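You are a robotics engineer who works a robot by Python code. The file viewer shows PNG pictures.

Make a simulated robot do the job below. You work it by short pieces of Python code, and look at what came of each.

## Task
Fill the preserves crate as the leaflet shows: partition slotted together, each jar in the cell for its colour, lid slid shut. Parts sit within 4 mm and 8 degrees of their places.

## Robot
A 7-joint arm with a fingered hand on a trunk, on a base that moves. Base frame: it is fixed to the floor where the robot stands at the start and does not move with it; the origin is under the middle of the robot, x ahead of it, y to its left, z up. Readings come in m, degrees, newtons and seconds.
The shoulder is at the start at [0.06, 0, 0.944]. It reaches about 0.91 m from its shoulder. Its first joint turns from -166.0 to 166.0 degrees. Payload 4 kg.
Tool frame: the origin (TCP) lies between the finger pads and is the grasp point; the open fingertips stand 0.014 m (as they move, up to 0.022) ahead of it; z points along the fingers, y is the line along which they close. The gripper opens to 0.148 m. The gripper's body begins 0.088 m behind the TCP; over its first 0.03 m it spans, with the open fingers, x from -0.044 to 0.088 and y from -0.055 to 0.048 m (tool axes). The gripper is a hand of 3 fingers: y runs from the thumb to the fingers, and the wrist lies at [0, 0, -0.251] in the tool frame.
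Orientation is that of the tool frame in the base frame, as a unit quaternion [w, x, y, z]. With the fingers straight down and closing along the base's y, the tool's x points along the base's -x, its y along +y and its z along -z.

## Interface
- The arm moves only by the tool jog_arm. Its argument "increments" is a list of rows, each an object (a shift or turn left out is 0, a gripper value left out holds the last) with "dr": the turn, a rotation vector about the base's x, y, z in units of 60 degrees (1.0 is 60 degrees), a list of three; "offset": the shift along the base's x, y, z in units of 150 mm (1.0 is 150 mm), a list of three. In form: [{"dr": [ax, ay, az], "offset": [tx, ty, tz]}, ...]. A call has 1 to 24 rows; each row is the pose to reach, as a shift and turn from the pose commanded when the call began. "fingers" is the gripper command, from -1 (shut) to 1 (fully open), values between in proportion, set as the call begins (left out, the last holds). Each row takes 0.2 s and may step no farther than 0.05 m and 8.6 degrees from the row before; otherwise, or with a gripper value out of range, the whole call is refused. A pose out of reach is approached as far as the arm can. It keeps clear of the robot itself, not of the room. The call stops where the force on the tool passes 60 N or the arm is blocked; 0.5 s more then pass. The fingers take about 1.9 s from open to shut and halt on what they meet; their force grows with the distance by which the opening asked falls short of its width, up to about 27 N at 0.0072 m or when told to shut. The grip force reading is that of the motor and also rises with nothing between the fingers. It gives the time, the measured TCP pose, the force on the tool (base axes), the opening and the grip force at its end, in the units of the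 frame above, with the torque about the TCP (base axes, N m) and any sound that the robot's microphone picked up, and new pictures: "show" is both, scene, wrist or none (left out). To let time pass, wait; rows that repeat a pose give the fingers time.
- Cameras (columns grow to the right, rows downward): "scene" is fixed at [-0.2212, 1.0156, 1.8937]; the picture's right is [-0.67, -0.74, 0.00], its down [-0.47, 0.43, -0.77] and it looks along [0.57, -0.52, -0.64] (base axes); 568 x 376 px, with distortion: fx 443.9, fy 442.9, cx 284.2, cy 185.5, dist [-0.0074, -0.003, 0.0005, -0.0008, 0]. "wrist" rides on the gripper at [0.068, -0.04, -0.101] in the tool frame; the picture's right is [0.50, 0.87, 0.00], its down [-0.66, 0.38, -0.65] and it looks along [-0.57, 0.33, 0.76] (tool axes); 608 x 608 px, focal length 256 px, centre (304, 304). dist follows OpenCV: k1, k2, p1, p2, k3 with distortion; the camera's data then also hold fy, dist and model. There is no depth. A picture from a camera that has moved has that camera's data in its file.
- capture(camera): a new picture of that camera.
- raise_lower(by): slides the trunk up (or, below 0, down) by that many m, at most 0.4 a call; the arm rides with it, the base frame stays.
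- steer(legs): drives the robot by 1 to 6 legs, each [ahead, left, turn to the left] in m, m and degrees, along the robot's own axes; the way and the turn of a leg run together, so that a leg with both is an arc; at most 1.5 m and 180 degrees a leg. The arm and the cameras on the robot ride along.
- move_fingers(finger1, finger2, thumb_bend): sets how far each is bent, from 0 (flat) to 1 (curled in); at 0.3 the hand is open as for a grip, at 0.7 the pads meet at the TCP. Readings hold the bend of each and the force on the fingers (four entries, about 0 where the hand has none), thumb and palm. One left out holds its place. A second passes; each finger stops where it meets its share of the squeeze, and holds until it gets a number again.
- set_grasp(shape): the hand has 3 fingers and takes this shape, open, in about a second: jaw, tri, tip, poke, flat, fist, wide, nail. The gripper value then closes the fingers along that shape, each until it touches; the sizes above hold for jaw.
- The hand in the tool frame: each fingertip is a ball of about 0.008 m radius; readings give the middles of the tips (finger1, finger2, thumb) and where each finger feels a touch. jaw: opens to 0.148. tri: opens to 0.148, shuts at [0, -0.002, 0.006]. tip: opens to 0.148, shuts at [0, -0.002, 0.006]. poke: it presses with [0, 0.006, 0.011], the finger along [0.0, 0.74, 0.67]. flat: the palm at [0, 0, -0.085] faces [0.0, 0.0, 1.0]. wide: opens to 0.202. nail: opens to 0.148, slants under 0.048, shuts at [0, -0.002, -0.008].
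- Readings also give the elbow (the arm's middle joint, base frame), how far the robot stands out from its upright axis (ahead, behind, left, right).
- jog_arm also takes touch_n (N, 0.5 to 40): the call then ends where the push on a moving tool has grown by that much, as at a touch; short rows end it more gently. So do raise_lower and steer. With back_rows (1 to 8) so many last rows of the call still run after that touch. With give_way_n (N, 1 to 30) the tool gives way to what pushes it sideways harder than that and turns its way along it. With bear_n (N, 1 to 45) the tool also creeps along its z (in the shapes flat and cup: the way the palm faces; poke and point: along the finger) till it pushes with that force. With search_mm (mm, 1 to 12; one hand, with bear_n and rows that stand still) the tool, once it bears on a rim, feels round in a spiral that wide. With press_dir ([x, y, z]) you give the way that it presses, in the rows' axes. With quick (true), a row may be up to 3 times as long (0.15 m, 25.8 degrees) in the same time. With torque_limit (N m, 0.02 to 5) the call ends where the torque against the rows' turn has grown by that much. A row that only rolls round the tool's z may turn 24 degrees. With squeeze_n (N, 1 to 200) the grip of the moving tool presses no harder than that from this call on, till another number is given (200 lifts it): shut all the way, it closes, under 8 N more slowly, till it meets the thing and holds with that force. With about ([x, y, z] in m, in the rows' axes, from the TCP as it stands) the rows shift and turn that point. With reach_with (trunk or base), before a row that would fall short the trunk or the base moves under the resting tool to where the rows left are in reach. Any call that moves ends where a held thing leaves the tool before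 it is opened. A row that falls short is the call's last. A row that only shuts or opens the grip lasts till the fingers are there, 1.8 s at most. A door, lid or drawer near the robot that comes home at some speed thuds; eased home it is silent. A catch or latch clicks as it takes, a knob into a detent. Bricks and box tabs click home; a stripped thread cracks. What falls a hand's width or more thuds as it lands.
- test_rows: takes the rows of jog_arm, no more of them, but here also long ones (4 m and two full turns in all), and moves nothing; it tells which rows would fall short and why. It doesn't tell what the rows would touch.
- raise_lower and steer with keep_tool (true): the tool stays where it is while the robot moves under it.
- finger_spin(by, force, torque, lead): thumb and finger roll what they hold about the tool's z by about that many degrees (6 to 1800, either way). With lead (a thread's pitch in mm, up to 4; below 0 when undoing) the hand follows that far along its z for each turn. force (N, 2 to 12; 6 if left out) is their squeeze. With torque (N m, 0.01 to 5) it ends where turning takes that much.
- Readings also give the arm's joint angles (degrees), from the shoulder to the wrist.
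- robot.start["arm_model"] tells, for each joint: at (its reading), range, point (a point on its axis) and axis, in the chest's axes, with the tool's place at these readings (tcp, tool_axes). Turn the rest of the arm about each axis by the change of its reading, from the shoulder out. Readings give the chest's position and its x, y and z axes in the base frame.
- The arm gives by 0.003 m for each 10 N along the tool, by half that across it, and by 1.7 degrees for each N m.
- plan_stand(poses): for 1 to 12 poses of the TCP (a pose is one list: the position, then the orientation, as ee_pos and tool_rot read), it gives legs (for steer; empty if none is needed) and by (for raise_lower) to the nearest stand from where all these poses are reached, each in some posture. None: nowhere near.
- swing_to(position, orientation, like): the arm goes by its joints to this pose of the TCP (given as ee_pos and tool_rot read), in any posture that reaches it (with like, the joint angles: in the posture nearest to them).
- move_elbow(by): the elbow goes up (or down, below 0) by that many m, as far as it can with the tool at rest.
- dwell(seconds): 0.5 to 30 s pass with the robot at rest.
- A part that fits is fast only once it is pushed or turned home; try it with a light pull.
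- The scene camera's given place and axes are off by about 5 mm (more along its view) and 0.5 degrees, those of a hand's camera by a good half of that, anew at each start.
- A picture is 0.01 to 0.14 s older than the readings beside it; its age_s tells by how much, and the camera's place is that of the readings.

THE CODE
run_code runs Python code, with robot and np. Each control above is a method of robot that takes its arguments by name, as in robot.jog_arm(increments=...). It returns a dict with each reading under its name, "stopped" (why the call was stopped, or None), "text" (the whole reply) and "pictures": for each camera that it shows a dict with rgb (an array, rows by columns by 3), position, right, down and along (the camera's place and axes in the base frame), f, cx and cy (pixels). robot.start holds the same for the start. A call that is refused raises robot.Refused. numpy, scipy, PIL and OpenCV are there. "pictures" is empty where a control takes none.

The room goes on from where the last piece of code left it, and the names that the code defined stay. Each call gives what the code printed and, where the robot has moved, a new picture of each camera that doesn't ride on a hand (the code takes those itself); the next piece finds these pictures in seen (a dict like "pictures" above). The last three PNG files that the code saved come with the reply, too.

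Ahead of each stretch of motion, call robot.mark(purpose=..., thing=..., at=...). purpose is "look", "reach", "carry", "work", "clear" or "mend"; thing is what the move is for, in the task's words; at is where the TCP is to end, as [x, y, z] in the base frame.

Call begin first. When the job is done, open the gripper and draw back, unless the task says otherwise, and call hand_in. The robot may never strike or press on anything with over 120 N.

Request:
begin()

```text
The code runs in /workdir/runs/start0.
time: 0.0
ee_pos: [0.3782, -0.1159, 1.1977]
tool_rot: [0.002, 0.0, 1.0, -0.001]
force: [-0.3, -0.3, 0.0]
wrist_torque: [-0.01, 0.0, 0.01]
finger_gap: 0.1483
grip_force: 0.1
shape: jaw
bend: [0.3, 0.3, 0.3]
finger forces: [0.0, 0.0, 0.0, 0.0, 0.0, 0.0]
fingertips: [[0.0711, 0.0407, 0.0056], [-0.0713, 0.0412, 0.0058], [0.0005, -0.082, 0.0062]]
joint angles: [18.5, 4.3, -1.6, 60.4, 0.1, 115.2, -110.1]
elbow: [0.1205, -0.0191, 1.2748]
trunk travel left (down, up): [-0.379, 0.211]
robot x, y, heading: [-0.0029, -0.0002, 0.2]
stands out: [0.461, 0.285, 0.341, 0.261]
chest position: [0.0006, -0.0006, 0.9426]
chest axes: [[1.0, 0.0, 0.0], [0.0, 1.0, 0.0], [0.0, 0.0, 1.0]]
at 0 s; pictures: scene
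```

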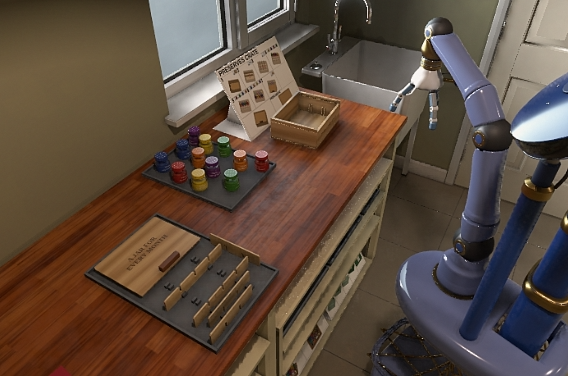

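```python
from PIL import Image
import cv2, json
print({k:v for k,v in robot.start.items() if k not in ('pictures','text')})
s=robot.capture(camera='scene')
print(s.keys()); print(s['text'])
p=s['pictures']['scene']
print({k:v for k,v in p.items() if k!='rgb'})
im=Image.fromarray(p['rgb'])
im.resize((568*3,376*3),Image.LANCZOS).save('scene.png')
w=robot.capture(camera='wrist')
pw=w['pictures']['wrist']
print({k:v for k,v in pw.items() if k!='rgb'})
Image.fromarray(pw['rgb']).resize((1216,1216),Image.LANCZOS).save('wrist.png')
```

```text
{'stopped': None, 'time': 0.0, 'ee_pos': [0.3782, -0.1159, 1.1977], 'tool_rot': [0.002, 0.0, 1.0, -0.001], 'force': [-0.3, -0.3, 0.0], 'wrist_torque': [-0.01, 0.0, 0.01], 'finger_gap': 0.1483, 'grip_force': 0.1, 'shape': 'jaw', 'bend': [0.3, 0.3, 0.3], 'finger forces': [0.0, 0.0, 0.0, 0.0, 0.0, 0.0], 'fingertips': [[0.0711, 0.0407, 0.0056], [-0.0713, 0.0412, 0.0058], [0.0005, -0.082, 0.0062]], 'joint angles': [18.5, 4.3, -1.6, 60.4, 0.1, 115.2, -110.1], 'elbow': [0.1205, -0.0191, 1.2748], 'trunk travel left (down, up)': [-0.379, 0.211], 'robot x, y, heading': [-0.0029, -0.0002, 0.2], 'stands out': [0.461, 0.285, 0.341, 0.261], 'chest position': [0.0006, -0.0006, 0.9426], 'chest axes': [[1.0, 0.0, 0.0], [0.0, 1.0, 0.0], [0.0, 0.0, 1.0]], 'arm_model': {'at': [18.53, 4.26, -1.58, 60.41, 0.13, 115.16, -110.05], 'range': [[-164.0, 164.0], [-84.0, 118.0], [-147.0, 147.0], [2.0, 147.0], [-164.0, 164.0], [-115.0, 115.0], [-172.0, 172.0]], 'point': [[0.06, 0.0, -0.1617], [0.06, 0.0, 0.0002], [0.0671, -0.0024, 0.1009], [0.1178, -0.0205, 0.3332], [0.1911, -0.0472, 0.4104], [0.3778, -0.1153, 0.5045], [0.378, -0.1154, 0.4345]], 'axis': [[0.0, 0.0, -1.0], [0.3178, 0.9481, 0.0], [0.0703, -0.0236, 0.9972], [0.3438, 0.9391, -0.002], [0.849, -0.3099, 0.4279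], [0.3429, 0.9394, 0.0], [0.0028, -0.0011, -1.0]], 'slides': [False, False, False, False, False, False, False], 'tcp': [0.3785, -0.1156, 0.2539], 'tool_axes': [[-1.0, 0.0, -0.0028], [0.0, 1.0, -0.0011], [0.0028, -0.0011, -1.0]]}}
dict_keys(['stopped', 'text', 'taken', 'pictures'])
taken
{'position': array([-0.2212,  1.0156,  1.8937]), 'right': array([-0.6747, -0.7381,  0.    ]), 'down': array([-0.4704,  0.4299, -0.7706]), 'along': array([ 0.5688, -0.5199, -0.6373]), 'f': 443.9, 'cx': 284.2, 'cy': 185.5, 'fy': 442.9, 'dist': array([-0.0074, -0.003 ,  0.0005, -0.0008,  0.    ]), 'model': 'radial', 'age_s': 0.108}
{'position': array([ 0.3088, -0.1548,  1.2999]), 'right': array([-0.5013,  0.8653, -0.0042]), 'down': array([0.6527, 0.3812, 0.6547]), 'along': array([ 0.5682,  0.3254, -0.7558]), 'f': 255.8, 'cx': 304.0, 'cy': 304.0, 'age_s': 0.108}
at 0 s; pictures: scene.png, wrist.png
```

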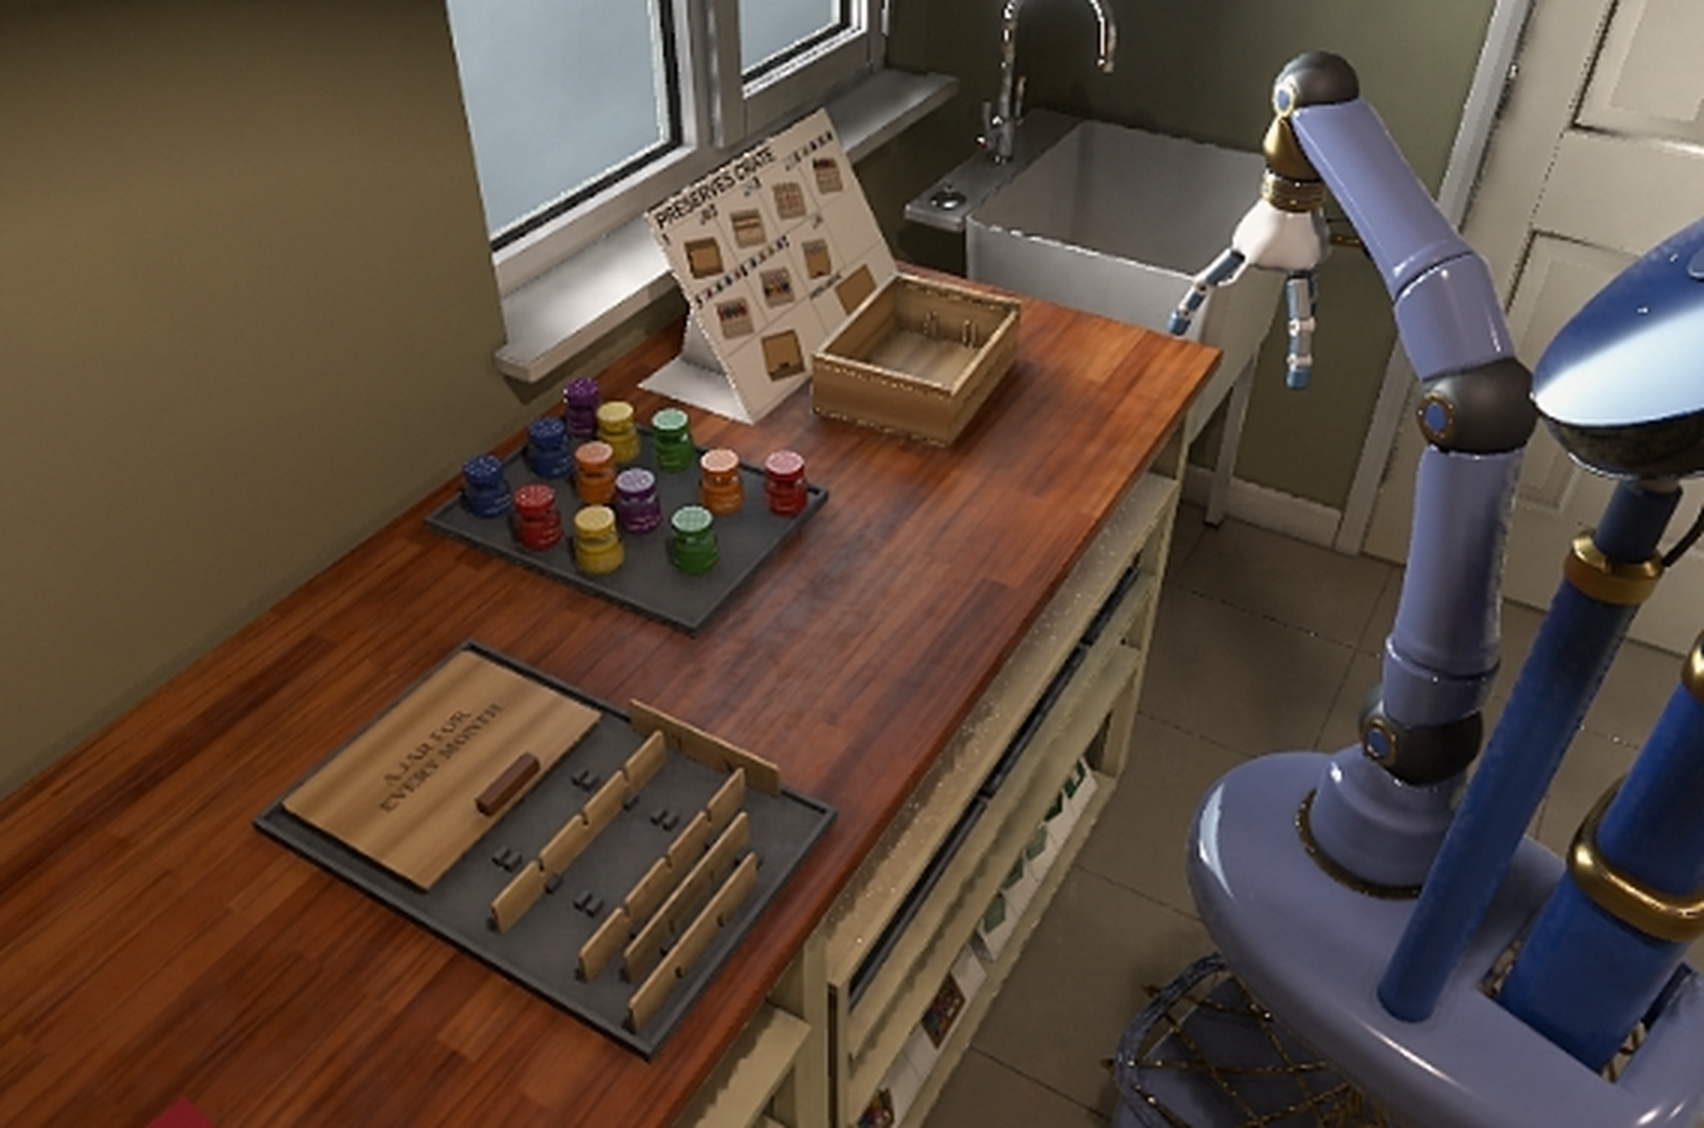

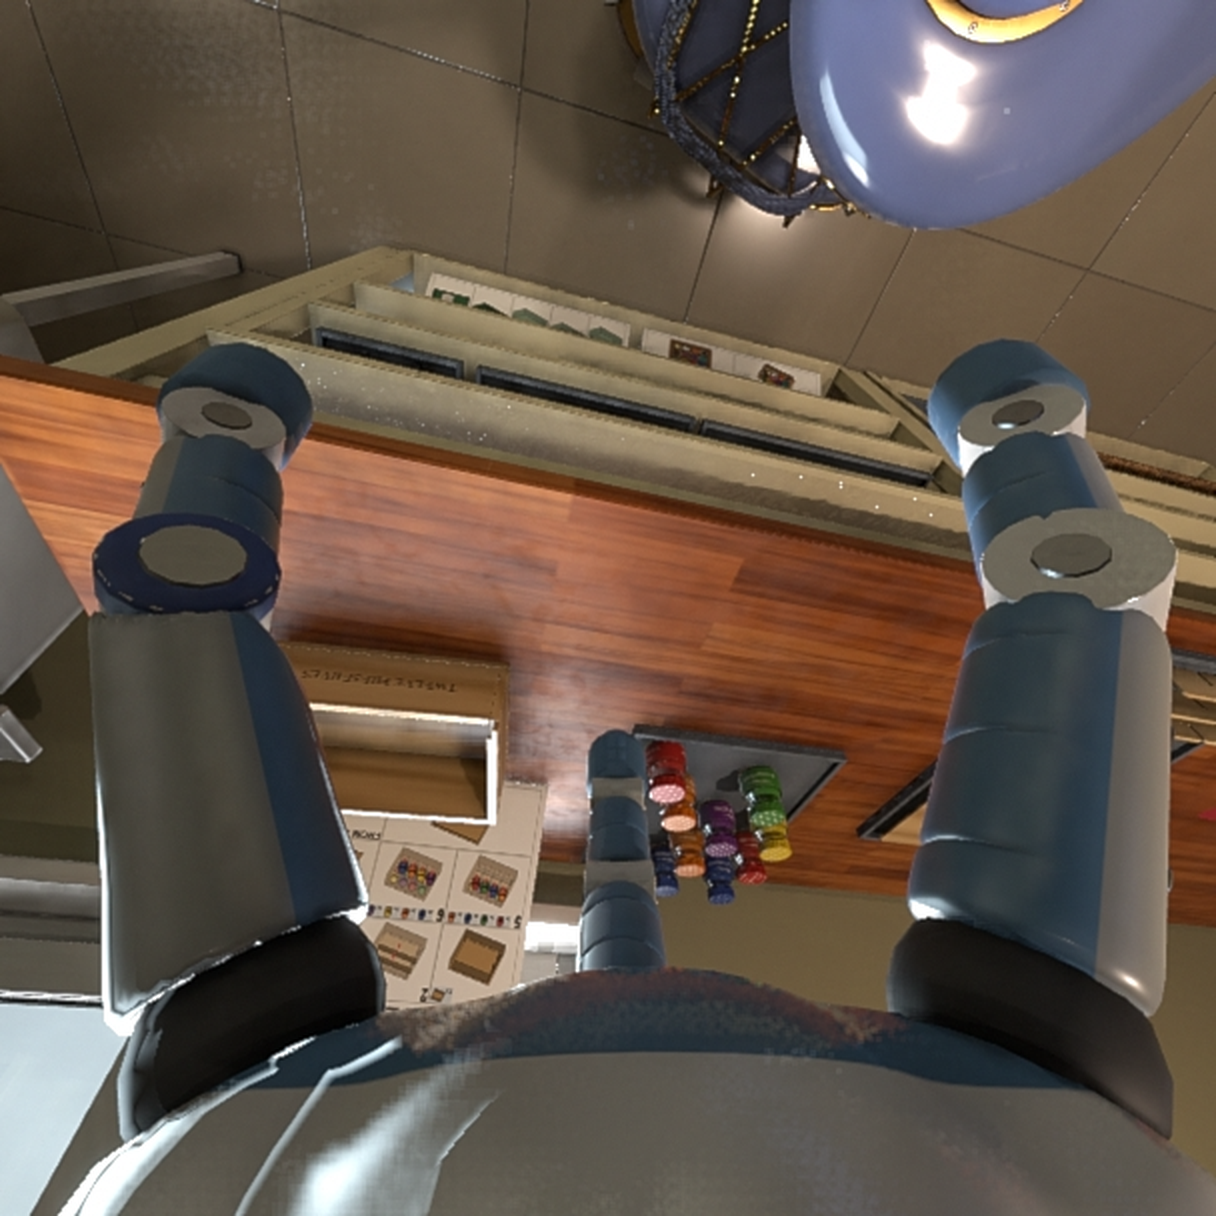

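```python
from scipy.spatial.transform import Rotation as Rot
import pickle, os
def ray(p,u,v):
    fx=p['f']; fy=p.get('fy',fx)
    x=(u-p['cx'])/fx; y=(v-p['cy'])/fy
    if 'dist' in p:
        K=np.array([[fx,0,p['cx']],[0,fy,p['cy']],[0,0,1.]])
        x,y=cv2.undistortPoints(np.array([[[u,v]]],float),K,np.array(p['dist'],float))[0,0]
    d=x*np.array(p['right'])+y*np.array(p['down'])+np.array(p['along'])
    return np.array(p['position']),d/np.linalg.norm(d)
def onz(p,u,v,z):
    o,d=ray(p,u,v); return o+d*(z-o[2])/d[2]
def proj(p,X):
    X=np.atleast_2d(np.array(X,float))-np.array(p['position'])
    c=np.stack([X@p['right'],X@p['down'],X@p['along']],1)
    x=c[:,0]/c[:,2]; y=c[:,1]/c[:,2]
    if 'dist' in p:
        k1,k2,p1,p2,k3=p['dist']; r2=x*x+y*y; k=1+k1*r2+k2*r2**2+k3*r2**3
        x,y=x*k+2*p1*x*y+p2*(r2+2*x*x), y*k+p1*(r2+2*y*y)+2*p2*x*y
    return np.stack([p['cx']+p['f']*x,p['cy']+p.get('fy',p['f'])*y],1)
def tri(obs):
    A=np.zeros((3,3));b=np.zeros(3);rs=[]
    for p,u,v in obs:
        o,d=ray(p,u,v);M=np.eye(3)-np.outer(d,d);A+=M;b+=M@o;rs.append((o,M))
    X=np.linalg.solve(A,b)
    return X,[round(float(np.linalg.norm(M@(X-o))),4) for o,M in rs]
def crop(p,x0,y0,x1,y1,k,fn,grid=True):
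    from PIL import ImageDraw
    a=p['rgb'] if isinstance(p,dict) else p
    im=Image.fromarray(a).crop((x0,y0,x1,y1)).resize(((x1-x0)*k,(y1-y0)*k),Image.BICUBIC)
    if grid:
        d=ImageDraw.Draw(im)
        st=10 if k>=6 else 20
        for x in range((x0//st+1)*st,x1,st):
            X=(x-x0+.5)*k; d.line([(X,0),(X,8)],fill=(0,255,255)); d.text((X+2,8),str(x),fill=(0,255,255))
        for y in range((y0//st+1)*st,y1,st):
            Y=(y-y0+.5)*k; d.line([(0,Y),(8,Y)],fill=(0,255,255)); d.text((10,Y-5),str(y),fill=(0,255,255))
    im.save(fn); return im
S0=p; W0=pw
np.set_printoptions(precision=4,suppress=True)
# jar tray near corners
print(tri([(S0,828/3,493/3),(W0,636/2,726/2)]))
print(tri([(S0,694/3,628/3),(W0,845/2,754/2)]))
print('red',tri([(S0,785/3,462/3),(W0,667/2,790/2)]))
print('green',tri([(S0,692/3,518/3),(W0,768/2,817/2)]))
print('crate corner',tri([(S0,950/3,393/3),(W0,495/2,722/2)]))
print('crate corner',tri([(S0,815/3,355/3),(W0,494/2,822/2)]))
crop(S0,200,25,350,160,9,'a.png')
crop(S0,75,205,290,360,7,'b.png')
crop(np.ascontiguousarray(W0['rgb'][::-1,::-1]),320,90,480,300,6,'c.png')
```

```text
(array([0.7687, 0.1495, 0.9031]), [0.0043, 0.0043])
(array([0.6758, 0.4245, 0.9082]), [0.0064, 0.0064])
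red (array([0.7852, 0.2031, 0.9682]), [0.0033, 0.0033])
green (array([0.7692, 0.3529, 0.9716]), [0.0034, 0.0034])
crate corner (array([ 0.7484, -0.0387,  0.9788]), [0.0029, 0.0029])
crate corner (array([0.9253, 0.0342, 0.9886]), [0.0, 0.0])
at 0 s; pictures: a.png, b.png, c.png
```

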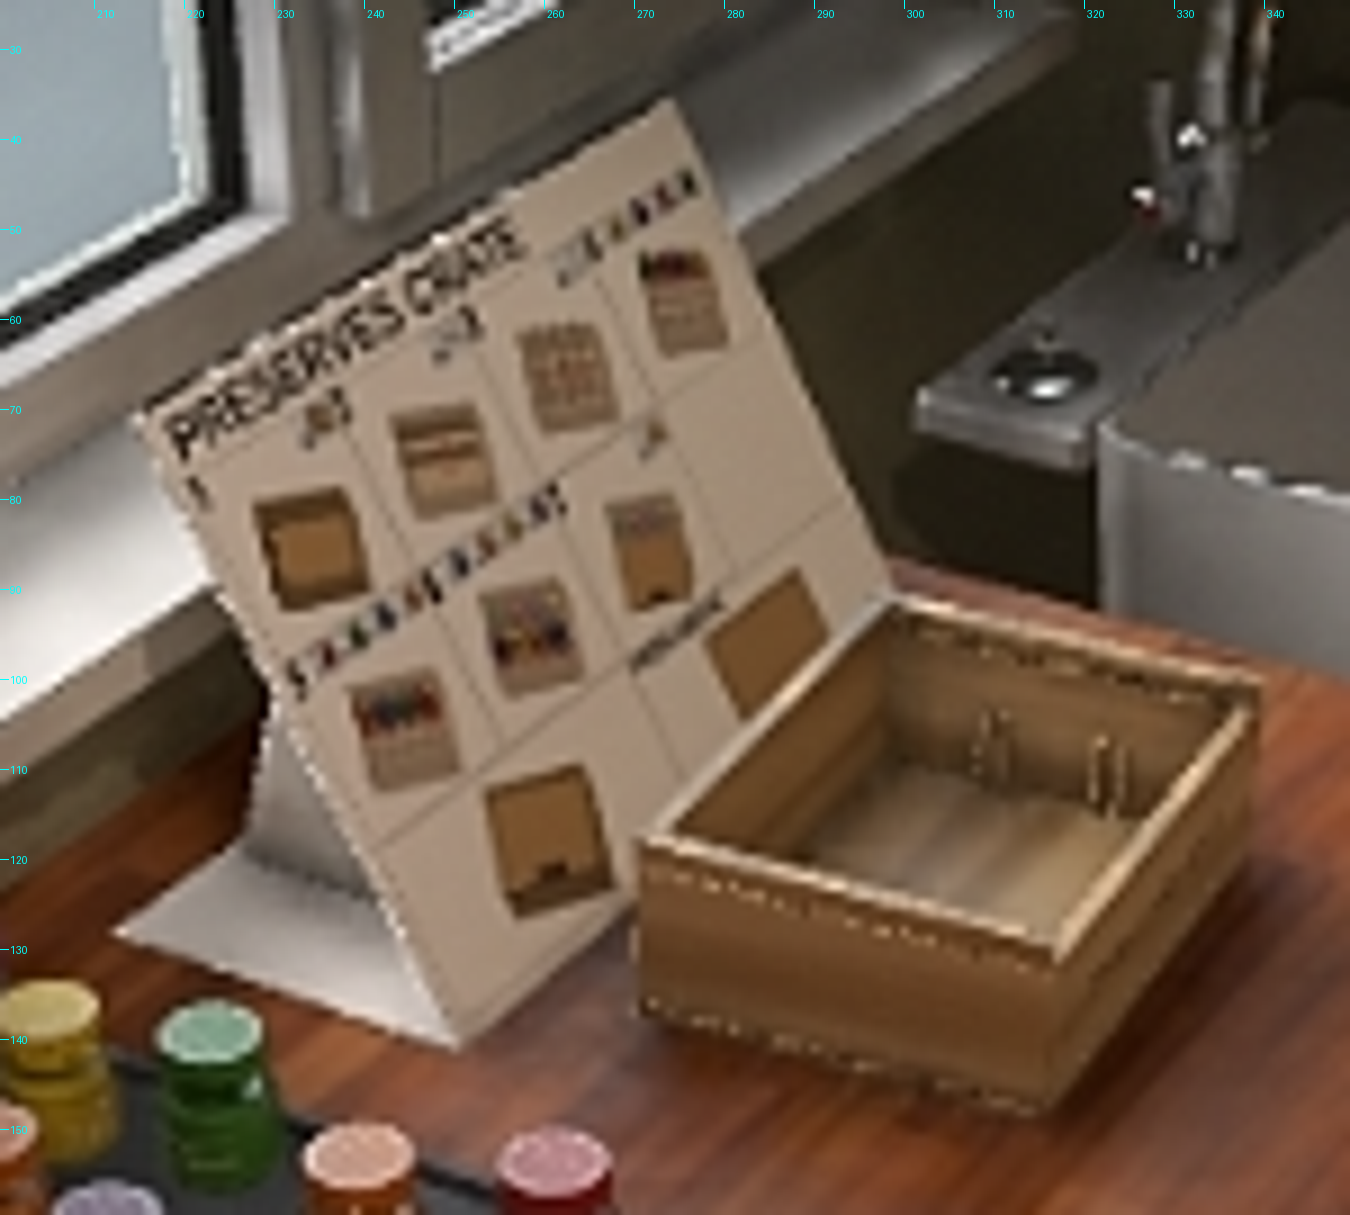

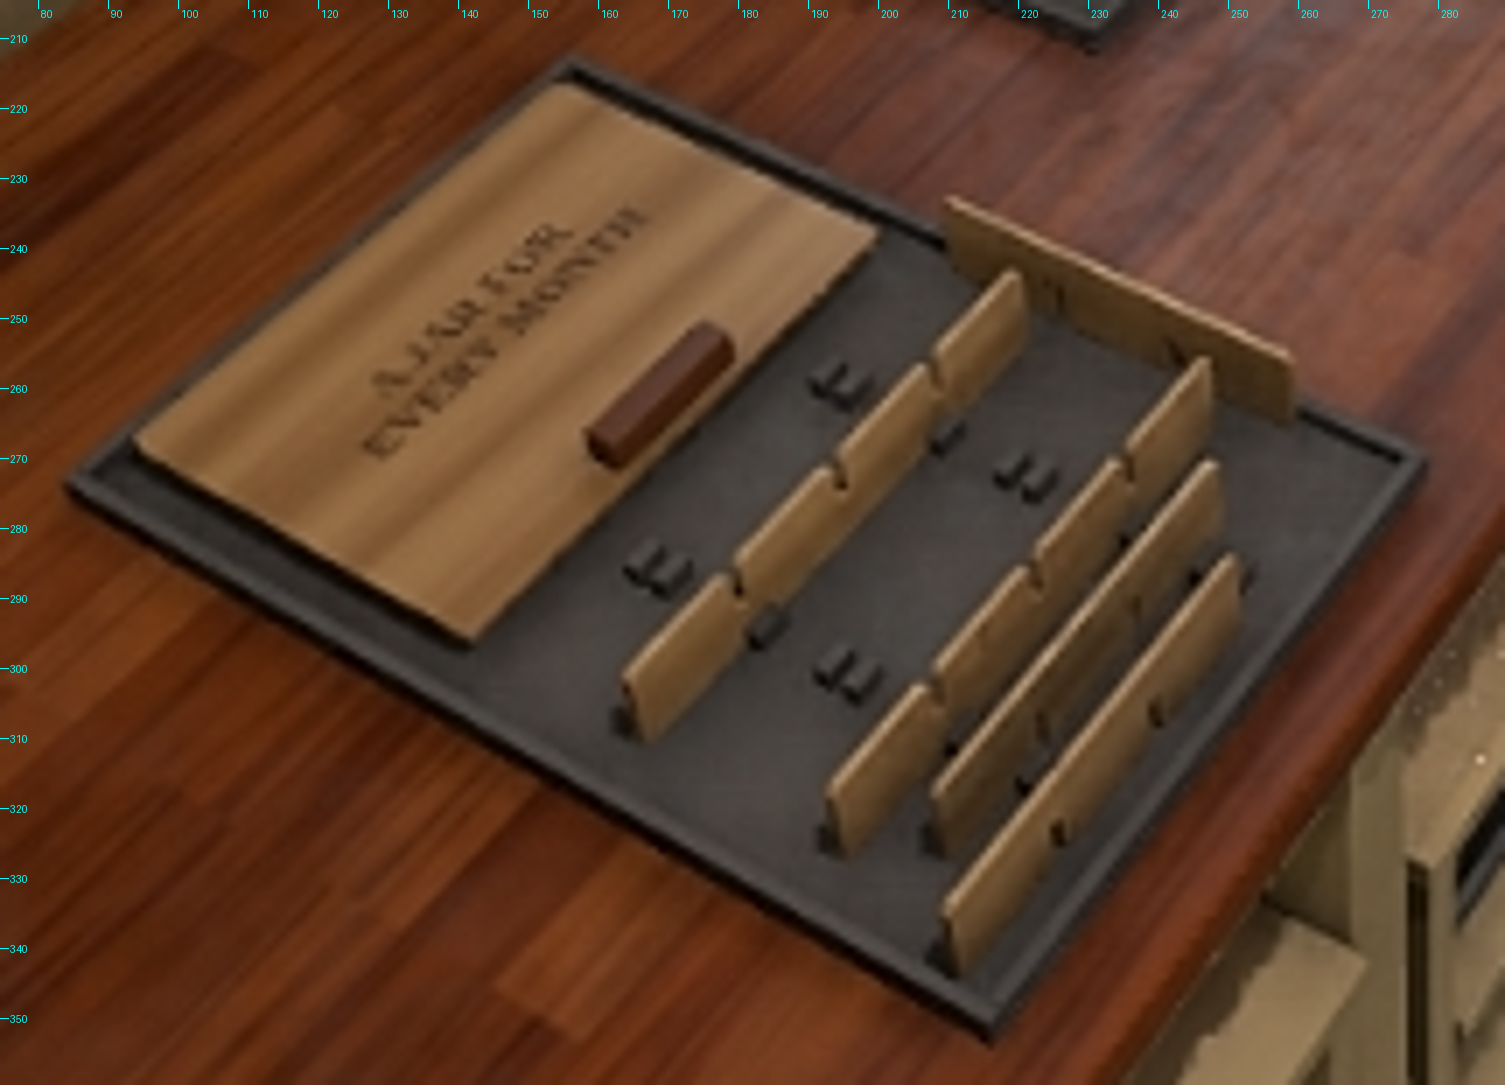

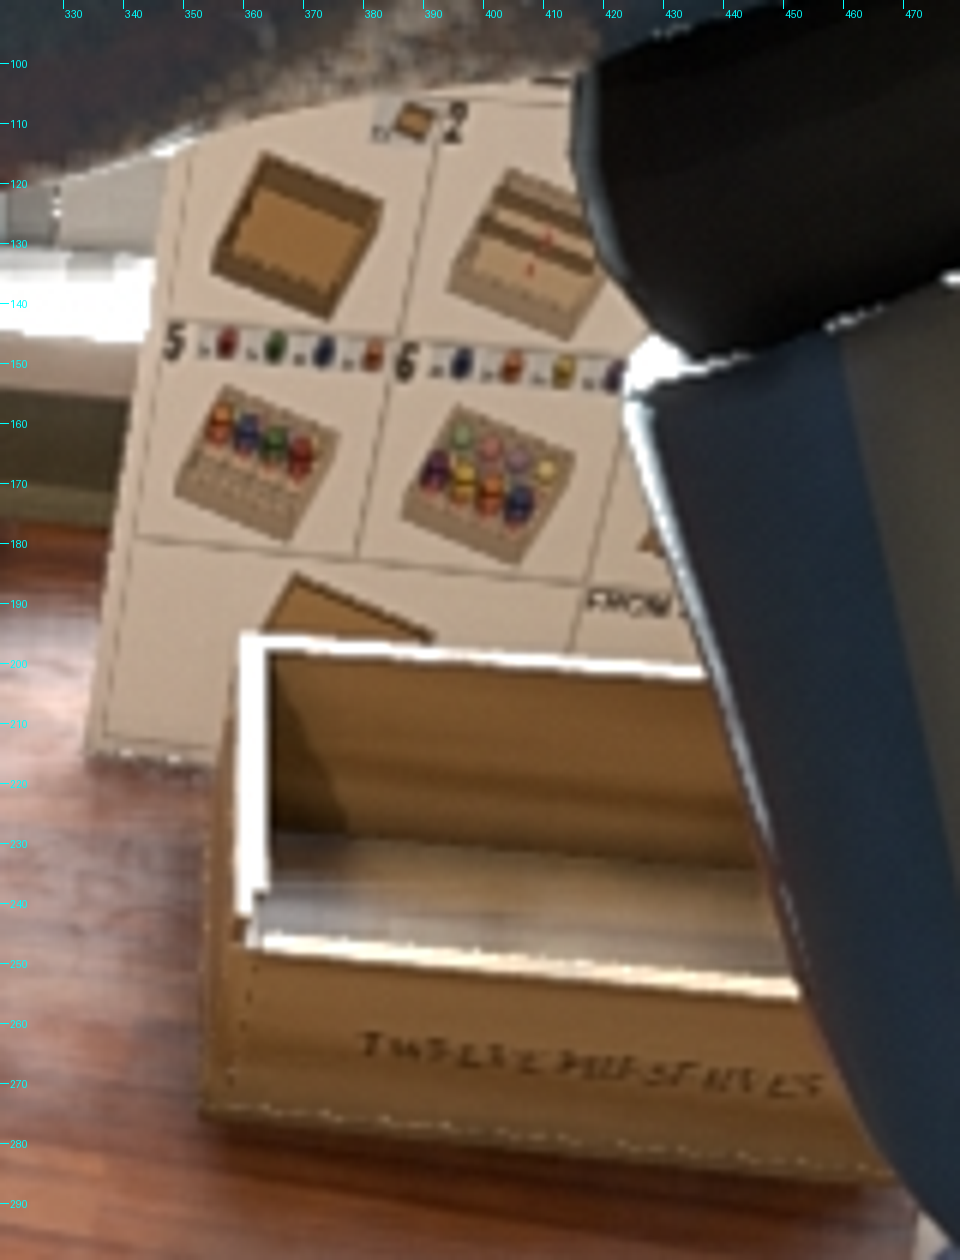

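```python
def B(x,y): return (75+x/7-.5,205+y/7-.5)
def A_(x,y): return (200+x/9-.5,25+y/9-.5)
for n,pt,z in [('trayA',B(68,485),.905),('trayB',B(570,60),.905),('trayC',B(1428,455),.905),('trayD',B(990,1030),.905),
 ('lid1',B(133,440),.912),('lid2',B(562,83),.912),('lid3',B(880,232),.912),('lid4',B(472,640),.912),
 ('h1',B(597,440),.93),('h2',B(718,328),.93),
 ('L1a',B(628,683),.94),('L1b',B(1015,270),.94),('L1bot',B(645,742),.903),
 ('L2a',B(832,793),.94),('L2b',B(1205,358),.94),('L2bot',B(848,857),.903),
 ('S1a',B(937,793),.94),('S1b',B(1212,460),.94),('S2a',B(947,910),.94),('S2b',B(1233,555),.94),
 ('S3a',B(948,200),.94),('S3b',B(1290,355),.94),('S3bot',B(1290,425),.903),
 ('c1',A_(640,835),.985),('c2',A_(1058,945),.985),('c3',A_(1260,680),.985),('c4',A_(895,595),.985),('c1b',A_(640,1012),.9),('c2b',A_(1045,1115),.9),
 ('leafletBL',A_(458,1048),.9),('leafletfoot',A_(115,930),.9),('edge',(1222/3,350/3),.9),('edge',(670/3,1125/3),.9)]:
    print(n,onz(S0,*pt,z))
```

```text
trayA [0.7527 0.8888 0.905 ]
trayB [0.8385 0.6118 0.905 ]
trayC [0.3949 0.4743 0.905 ]
trayD [0.3081 0.7541 0.905 ]
lid1 [0.7505 0.8605 0.912 ]
lid2 [0.8198 0.6252 0.912 ]
lid3 [0.6433 0.571  0.912 ]
lid4 [0.5691 0.8072 0.912 ]
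h1 [0.6081 0.7269 0.93  ]
h2 [0.6269 0.6594 0.93  ]
L1a [0.4909 0.7804 0.94  ]
L1b [0.5625 0.5546 0.94  ]
L1bot [0.4912 0.7803 0.903 ]
L2a [0.4014 0.7513 0.94  ]
L2b [0.4713 0.5265 0.94  ]
L2bot [0.3991 0.7517 0.903 ]
S1a [0.3763 0.7238 0.94  ]
S1b [0.4283 0.5575 0.94  ]
S2a [0.3357 0.7481 0.94  ]
S2b [0.3869 0.5805 0.94  ]
S3a [0.6147 0.5517 0.94  ]
S3b [0.4494 0.5001 0.94  ]
S3bot [0.4462 0.5045 0.903 ]
c1 [0.9387 0.028  0.985 ]
c2 [ 0.7523 -0.0431  0.985 ]
c3 [ 0.8493 -0.2772  0.985 ]
c4 [ 1.0246 -0.2098  0.985 ]
c1b [0.9311 0.0369 0.9   ]
c2b [ 0.7513 -0.0397  0.9   ]
leafletBL [0.9638 0.1157 0.9   ]
leafletfoot [1.1472 0.1711 0.9   ]
edge [ 0.6519 -0.5055  0.9   ]
edge [0.2513 0.7745 0.9   ]
at 0 s; pictures: none, as the robot has not moved
```

```python
TH=np.radians(17.4); U=np.array([np.cos(TH),np.sin(TH),0]); V=np.array([-np.sin(TH),np.cos(TH),0])
def uv(X): return np.array([X[0]*U[0]+X[1]*U[1],X[0]*V[0]+X[1]*V[1]])
crop(S0,135,115,285,220,10,'a.png')
J0={'purple1':(582,387),'yellow1':(616,410),'green1':(671,419),'blue1':(547,427),'orange1':(594,452),'orange2':(720,460),'red1':(785,462),'blue2':(483,465),'purple2':(636,480),'red2':(535,494),'yellow2':(594,518),'green2':(692,518)}
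for k,(a,b) in J0.items():
    X=onz(S0,a/3-.5,b/3-.5,.968); print(k,X,uv(X))
def Rdown(yaw):  # tool down, yaw about base z from the reference pose
    return Rot.from_euler('z',yaw,degrees=True)*Rot.from_matrix(np.array([[-1,0,0],[0,1,0],[0,0,-1.]]))
def q(R):
    x,y,z,w=R.as_quat(); return [float(w),float(x),float(y),float(z)]
def fromq(qq): return Rot.from_quat([qq[1],qq[2],qq[3],qq[0]])
for nm,ps in [('crate',[[0.891,-0.125,0.96]]),('cratefar',[[0.92,-0.02,0.96],[0.98,-0.19,0.96]]),('jarfar',[list(onz(S0,582/3,387/3,.968))]),('strip',[[0.52,0.67,0.94]])]:
    try:
        r=robot.plan_stand(poses=[[float(a) for a in x]+q(Rdown(20)) for x in ps]); print(nm,r['text'])
    except Exception as e: print(nm,e)
crop(S0,350,0,568,376,4,'b.png')
```

```text
purple1 [1.0987 0.2854 0.968 ] [ 1.1338 -0.0562]
yellow1 [1.0241 0.284  0.968 ] [ 1.0622 -0.0353]
green1 [0.9608 0.245  0.968 ] [ 0.9901 -0.0535]
blue1 [1.05   0.3689 0.968 ] [1.1123 0.038 ]
orange1 [0.9654 0.3564 0.968 ] [1.0278 0.0513]
orange2 [0.8496 0.2544 0.968 ] [ 0.8868 -0.0113]
red1 [0.7939 0.1996 0.968 ] [ 0.8173 -0.0469]
blue2 [1.0321 0.4692 0.968 ] [1.1252 0.139 ]
purple2 [0.8841 0.3522 0.968 ] [0.949  0.0717]
red2 [0.9405 0.4545 0.968 ] [1.0333 0.1525]
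yellow2 [0.8562 0.4296 0.968 ] [0.9455 0.1539]
green2 [0.7814 0.3478 0.968 ] [0.8496 0.0982]
crate legs: [[0.3, -0.225, 0.0]]
by: 0.2
cratefar legs: [[0.3, -0.15, 0.0], [0.0, 0.0, 15.0]]
by: 0.2
jarfar legs: None
by: None
strip legs: [[0.075, 0.375, 0.0]]
by: 0.1
at 0 s; pictures: scene, a.png, b.png
```

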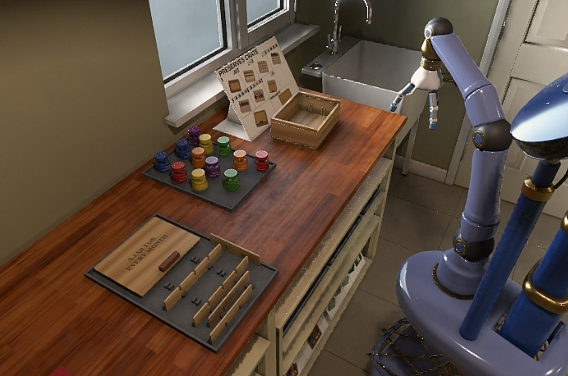

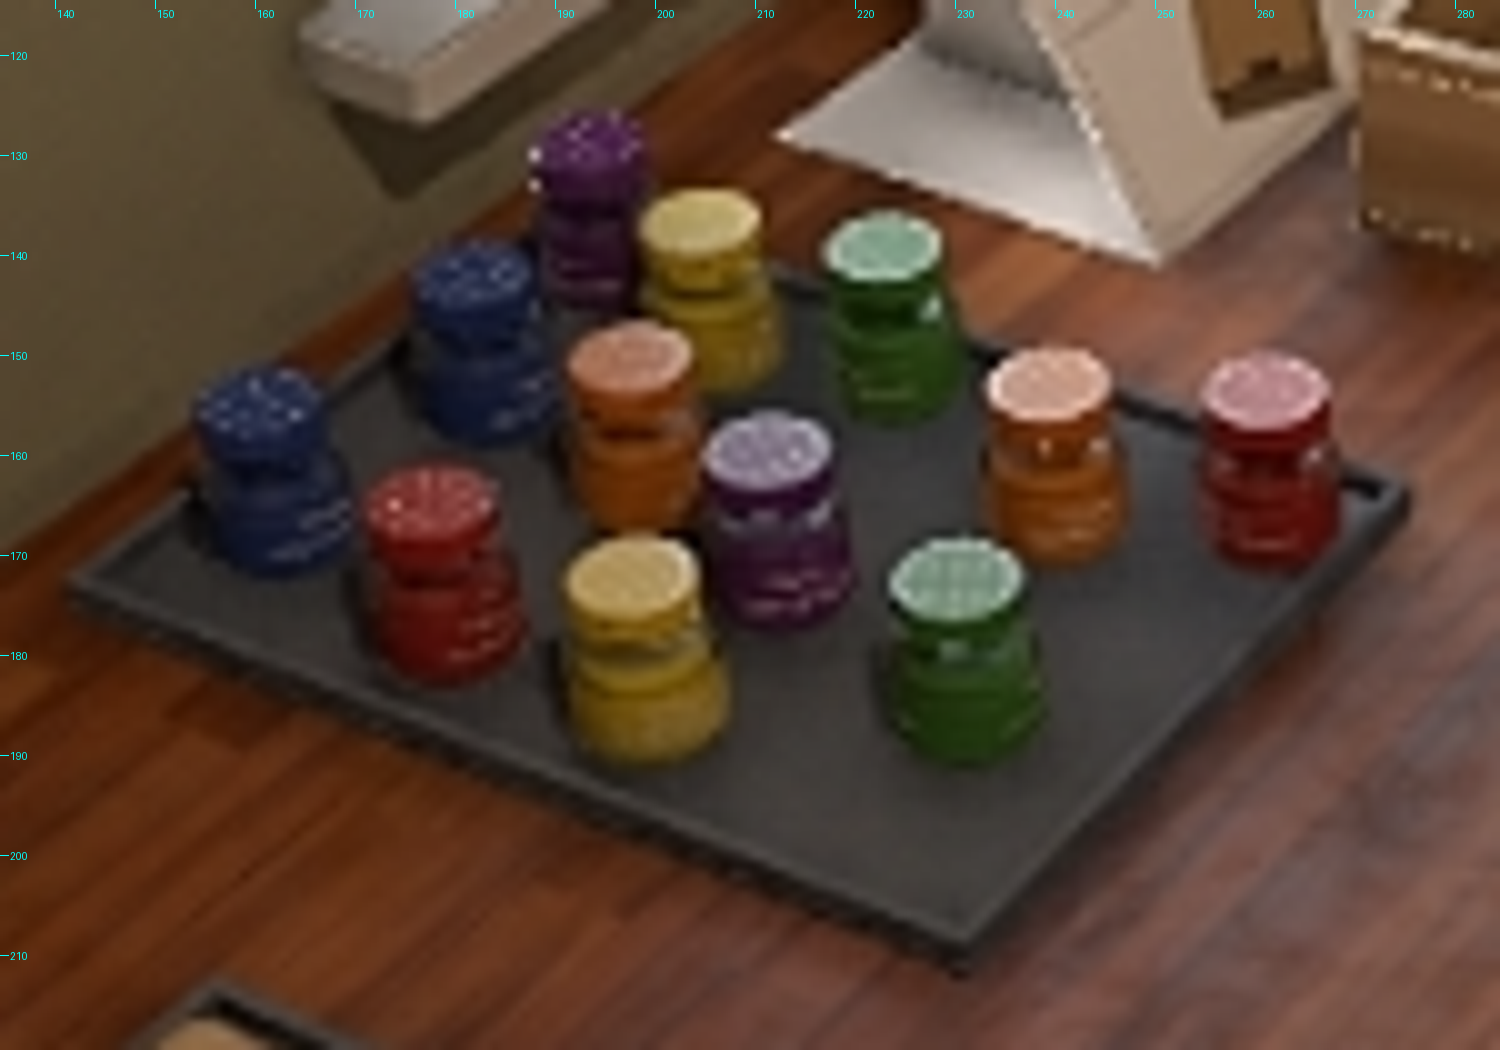

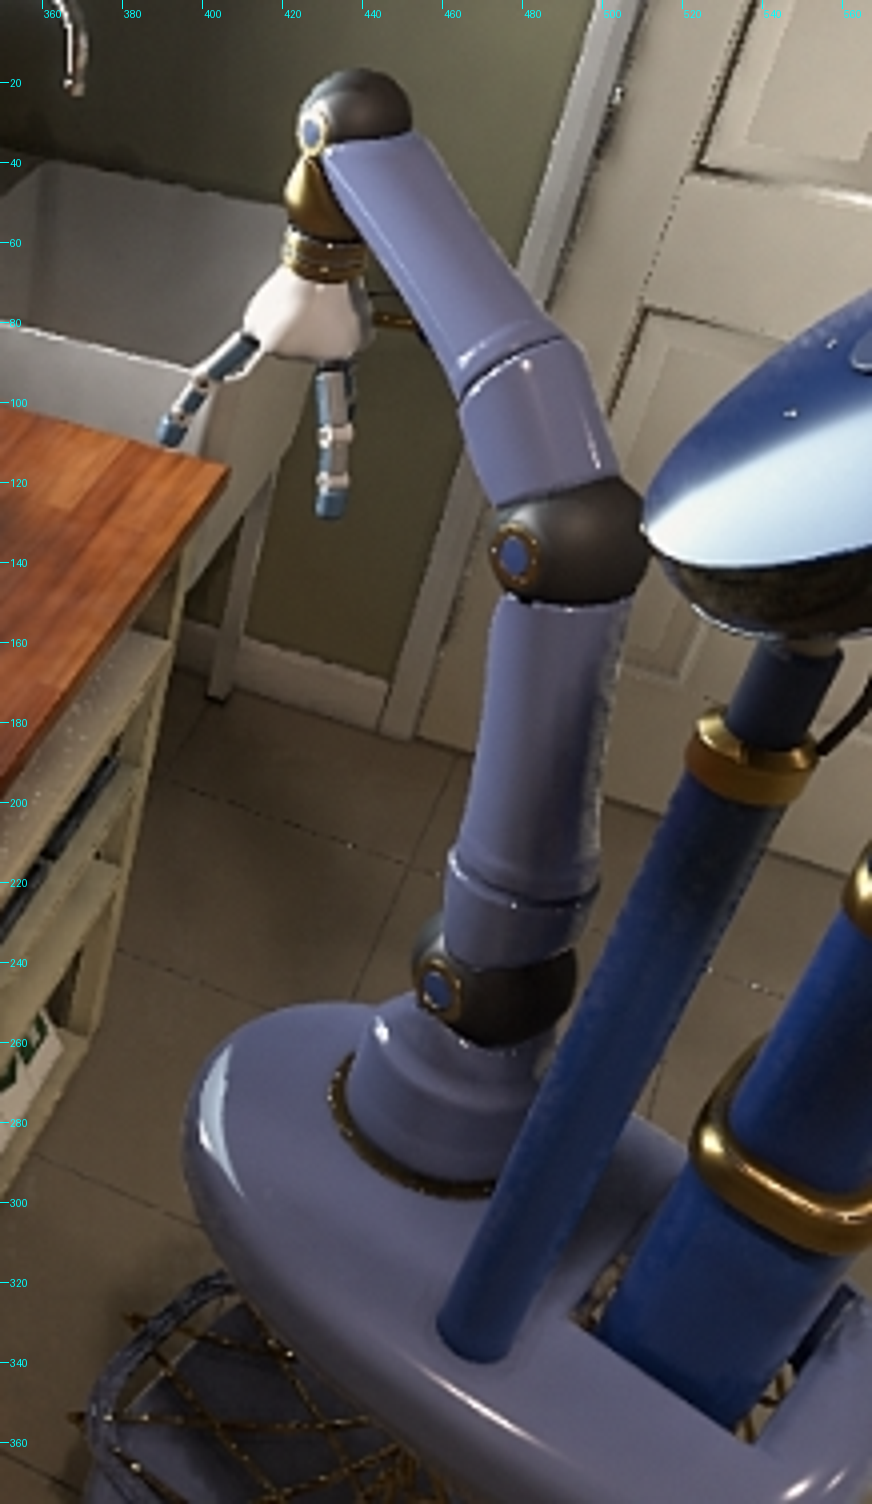

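```python
print('blue2',tri([(S0,483/3-.5,465/3-.5),(W0,720/2,896/2)]))
print('blue1',tri([(S0,547/3-.5,427/3-.5),(W0,666/2,886/2)]))
for nm,pt,z in [('leg',(380,248),0),('cab',(840,368),0),('edge1',(0,372),.9),('edge2',(600,500),.9),('edge3',(940,568),.9)]:
    X=onz(W0,pt[0]/2,pt[1]/2,z); print(nm,X,uv(X))
crop(W0,160,0,480,300,4,'a.png')
crop(S0,260,110,460,376,5,'b.png')
AM=robot.start['arm_model']
Q0=np.array(AM['at']); PT=np.array(AM['point']); AX=np.array(AM['axis']); AX/=np.linalg.norm(AX,axis=1)[:,None]
RNG=np.array(AM['range'])
def fk(qd):
    R=np.eye(3); t=np.zeros(3); pts=[]
    for i in range(7):
        pts.append(R@PT[i]+t)
        Ri=Rot.from_rotvec(AX[i]*np.radians(qd[i]-Q0[i])).as_matrix()
        t=t+R@(PT[i]-Ri@PT[i]); R=R@Ri
    return R@np.array(AM['tcp'])+t, R@np.array(AM['tool_axes']).T, np.array(pts)
print(fk([0,0,0,0,0,0,0]))
for uu in [0.9,0.93,0.95,0.97,0.99,1.01,1.03]:
    X=uu*U+0.05*V
    r=robot.plan_stand(poses=[[float(X[0]),float(X[1]),0.96]+q(Rdown(20))]); 
    print(uu,r['text'].replace('\n',' '), uv(r['legs'][0]) if r.get('legs') else None)
```

```text
blue2 (array([1.0229, 0.4729, 0.9692]), [0.0046, 0.0046])
blue1 (array([1.0394, 0.3739, 0.9685]), [0.006, 0.006])
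leg [ 0.6645 -0.5063  0.    ] [ 0.4826 -0.6819]
cab [0.3511 0.5031 0.    ] [0.4855 0.3751]
edge1 [ 0.6365 -0.4886  0.9   ] [ 0.4613 -0.6566]
edge2 [ 0.5048 -0.0513  0.9   ] [ 0.4664 -0.1999]
edge3 [0.4036 0.2685 0.9   ] [0.4654 0.1356]
(array([ 0.06  , -0.0001,  0.9109]), array([[ 0.0001, -1.    , -0.    ],
       [ 1.    ,  0.0001, -0.0001],
       [ 0.0001, -0.    ,  1.    ]]), array([[ 0.06  ,  0.    , -0.1617],
       [ 0.06  ,  0.    ,  0.0002],
       [ 0.06  , -0.    ,  0.1012],
       [ 0.0964, -0.0001,  0.3368],
       [ 0.06  , -0.0001,  0.4404],
       [ 0.06  , -0.0001,  0.6603],
       [ 0.06  , -0.0001,  0.7303]]))
0.9 legs: [[0.225, 0.075, 0.0], [0.0, 0.0, 15.0]] by: 0.2 [0.2371 0.0043]
0.93 legs: None by: None None
0.95 legs: None by: None None
0.97 legs: None by: None None
0.99 legs: None by: None None
1.01 legs: None by: None None
1.03 legs: None by: None None
at 0 s; pictures: scene, a.png, b.png
```

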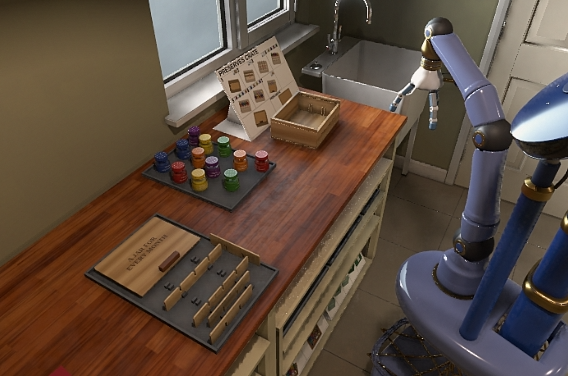

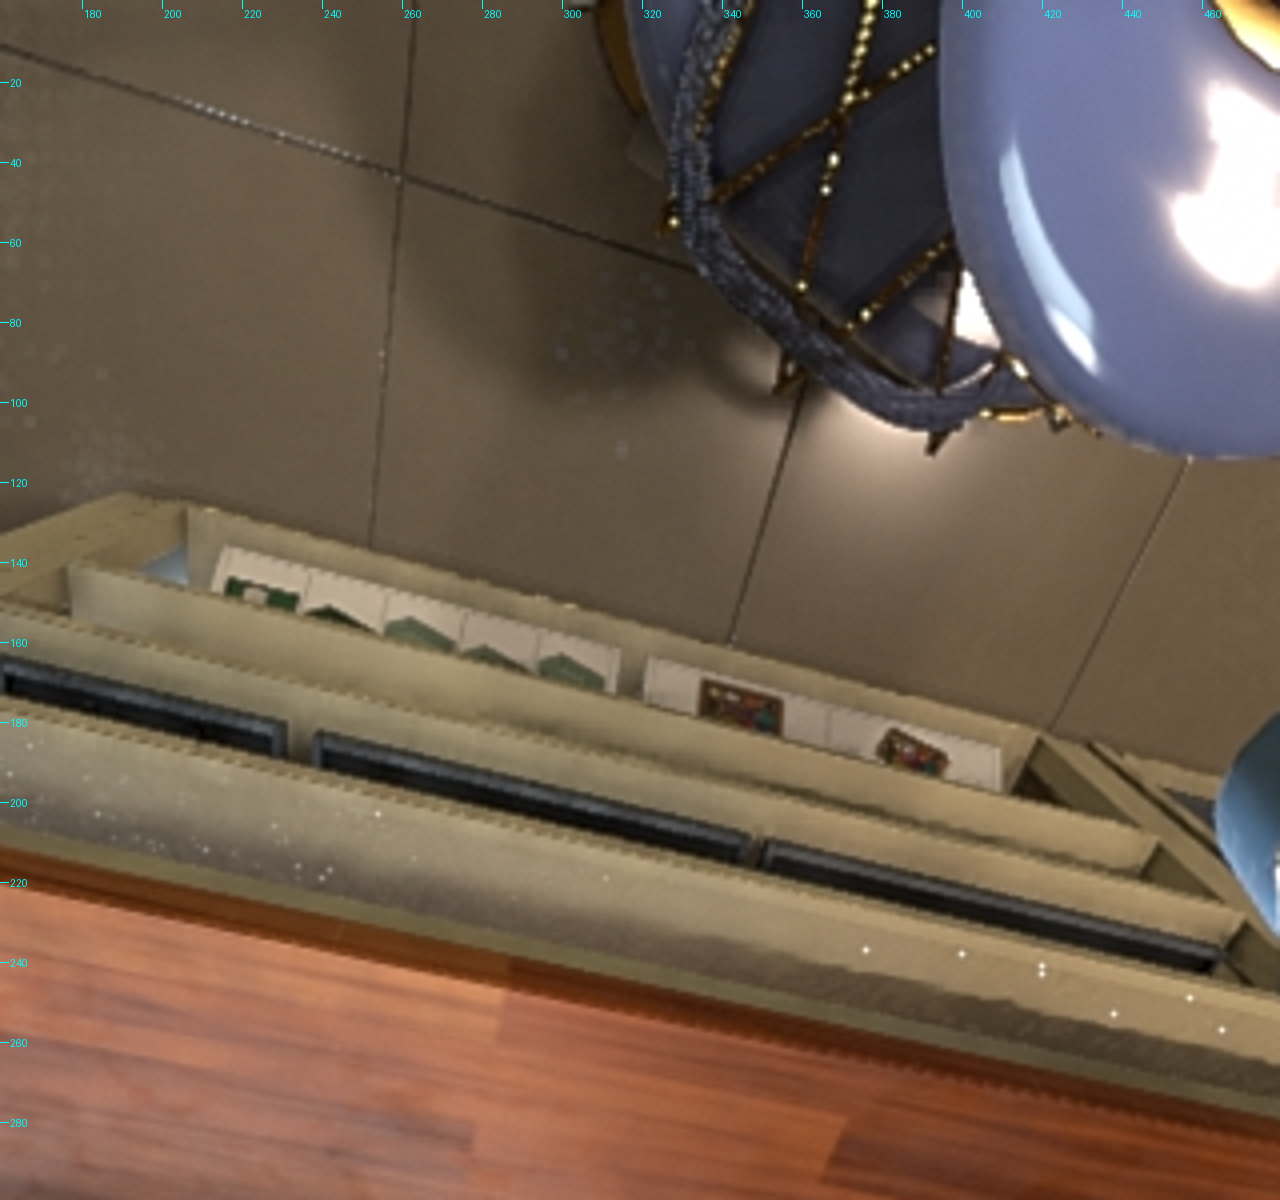

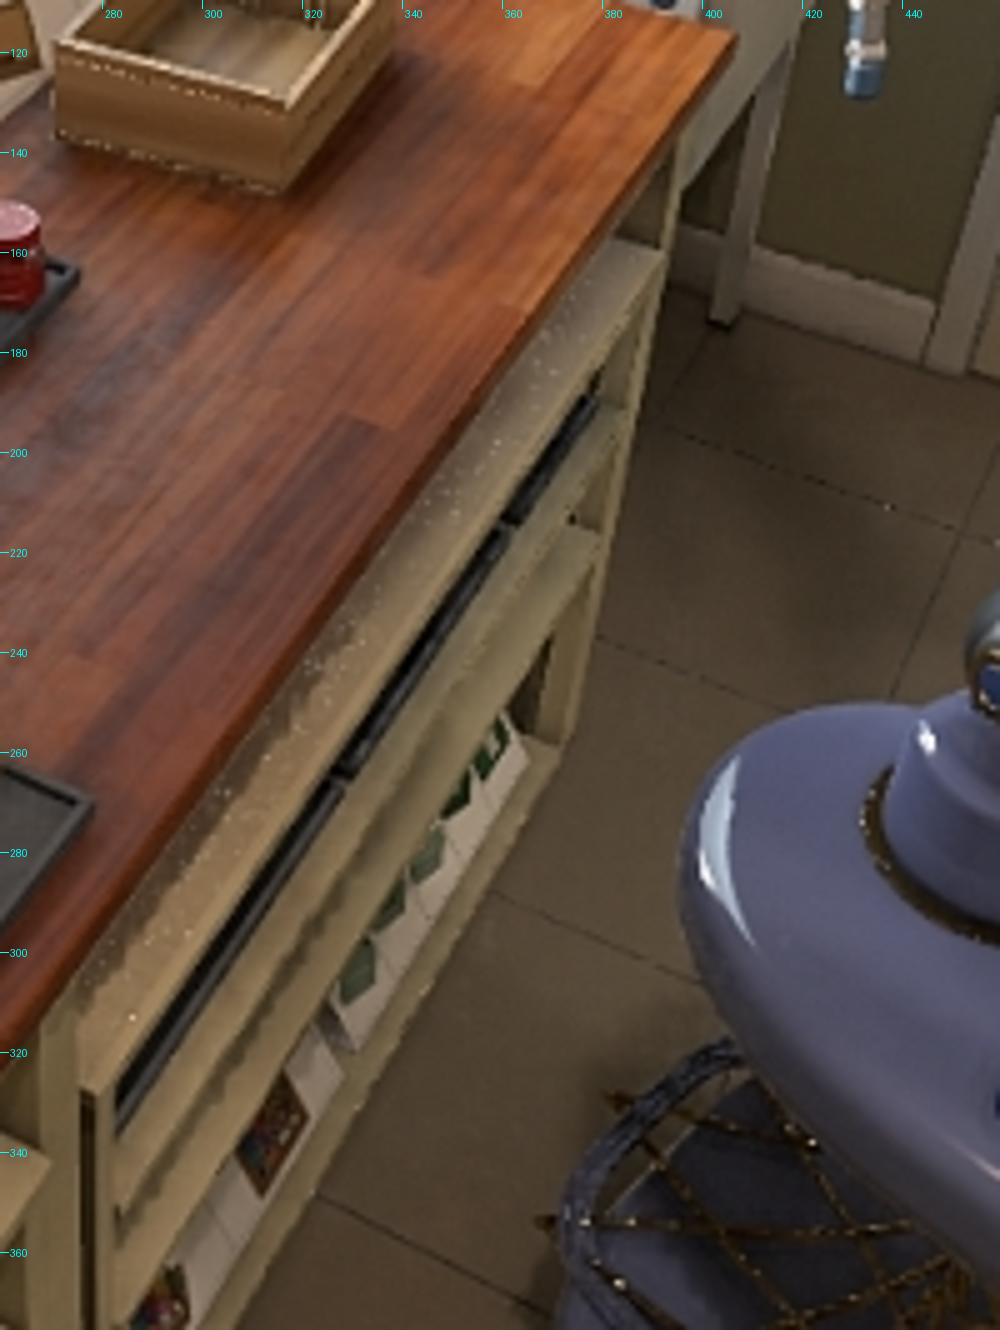

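```python
import time
t0=time.time()
for pt in [(395,20),(400,70),(410,92),(430,107),(460,114)]:
    X=onz(W0,*pt,0.74); print(X,np.hypot(*X[:2]))
for pt in [(325,55),(354,96),(393,112)]:
    X=onz(W0,*pt,0.25); print('cage',X,np.hypot(*X[:2]))
print(tri([(W0,354,96),(S0,368.5,353.5)]),tri([(W0,325,57),(S0,381,329)]),tri([(W0,354,96),(S0,381,329)]),tri([(W0,393,112),(S0,368.5,353.5)]))
for vv in [-0.45,-0.35,-0.27,-0.2,-0.12,-0.05,0.03,0.1,0.18,0.26,0.4,0.5]:
  for uu in [0.94,0.925,0.91,0.89]:
    X=uu*U+vv*V
    r=robot.plan_stand(poses=[[float(X[0]),float(X[1]),0.96]+q(Rdown(20))]); 
    if r.get('legs'):
        print(uu,vv,r['text'].replace('\n',' '), uv(r['legs'][0])); break
print(time.time()-t0)
```

```text
[ 0.1825 -0.0756  0.74  ] 0.19753069930575273
[ 0.2192 -0.0304  0.74  ] 0.22130706784216048
[0.2311 0.0037 0.74  ] 0.23111004368296992
[0.2283 0.0484 0.74  ] 0.2334028131531826
[0.2088 0.1016 0.74  ] 0.23219447195293186
cage [ 0.2272 -0.1357  0.25  ] 0.26463001036210543
cage [ 0.2595 -0.0045  0.25  ] 0.25954360557833345
cage [0.228  0.1314 0.25  ] 0.2631152088500826
(array([0.2715, 0.0312, 0.0704]), [0.0227, 0.0227]) (array([ 0.2698, -0.1014,  0.1151]), [0.057, 0.057]) (array([0.2693, 0.0017, 0.2407]), [0.0113, 0.0113]) (array([0.2346, 0.1343, 0.2503]), [0.0073, 0.0073])
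0.89 -0.45 legs: [[0.3, -0.225, 0.0]] by: 0.2 [ 0.219  -0.3044]
0.91 -0.35 legs: [[0.3, -0.15, 0.0], [0.0, 0.0, 15.0]] by: 0.2 [ 0.2414 -0.2328]
0.925 -0.27 legs: [[0.3, -0.15, 0.0], [0.0, 0.0, 15.0]] by: 0.2 [ 0.2414 -0.2328]
0.925 -0.2 legs: [[0.3, -0.15, 0.0], [0.0, 0.0, 15.0]] by: 0.2 [ 0.2414 -0.2328]
0.91 -0.12 legs: [[0.225, 0.075, 0.0], [0.0, 0.0, 15.0]] by: 0.2 [0.2371 0.0043]
0.91 -0.05 legs: [[0.225, 0.075, 0.0], [0.0, 0.0, 15.0]] by: 0.2 [0.2371 0.0043]
0.91 0.03 legs: [[0.225, 0.075, 0.0], [0.0, 0.0, 15.0]] by: 0.2 [0.2371 0.0043]
0.91 0.1 legs: [[0.225, 0.075, 0.0], [0.0, 0.0, 15.0]] by: 0.2 [0.2371 0.0043]
0.89 0.18 legs: [[0.15, 0.225, 0.0]] by: 0.2 [0.2104 0.1698]
0.89 0.26 legs: [[0.15, 0.225, 0.0], [0.0, 0.0, 15.0]] by: 0.2 [0.2104 0.1698]
0.89 0.4 legs: [[0.075, 0.45, 0.0]] by: 0.2 [0.2061 0.407 ]
17.282883644104004
at 0 s; pictures: scene
```

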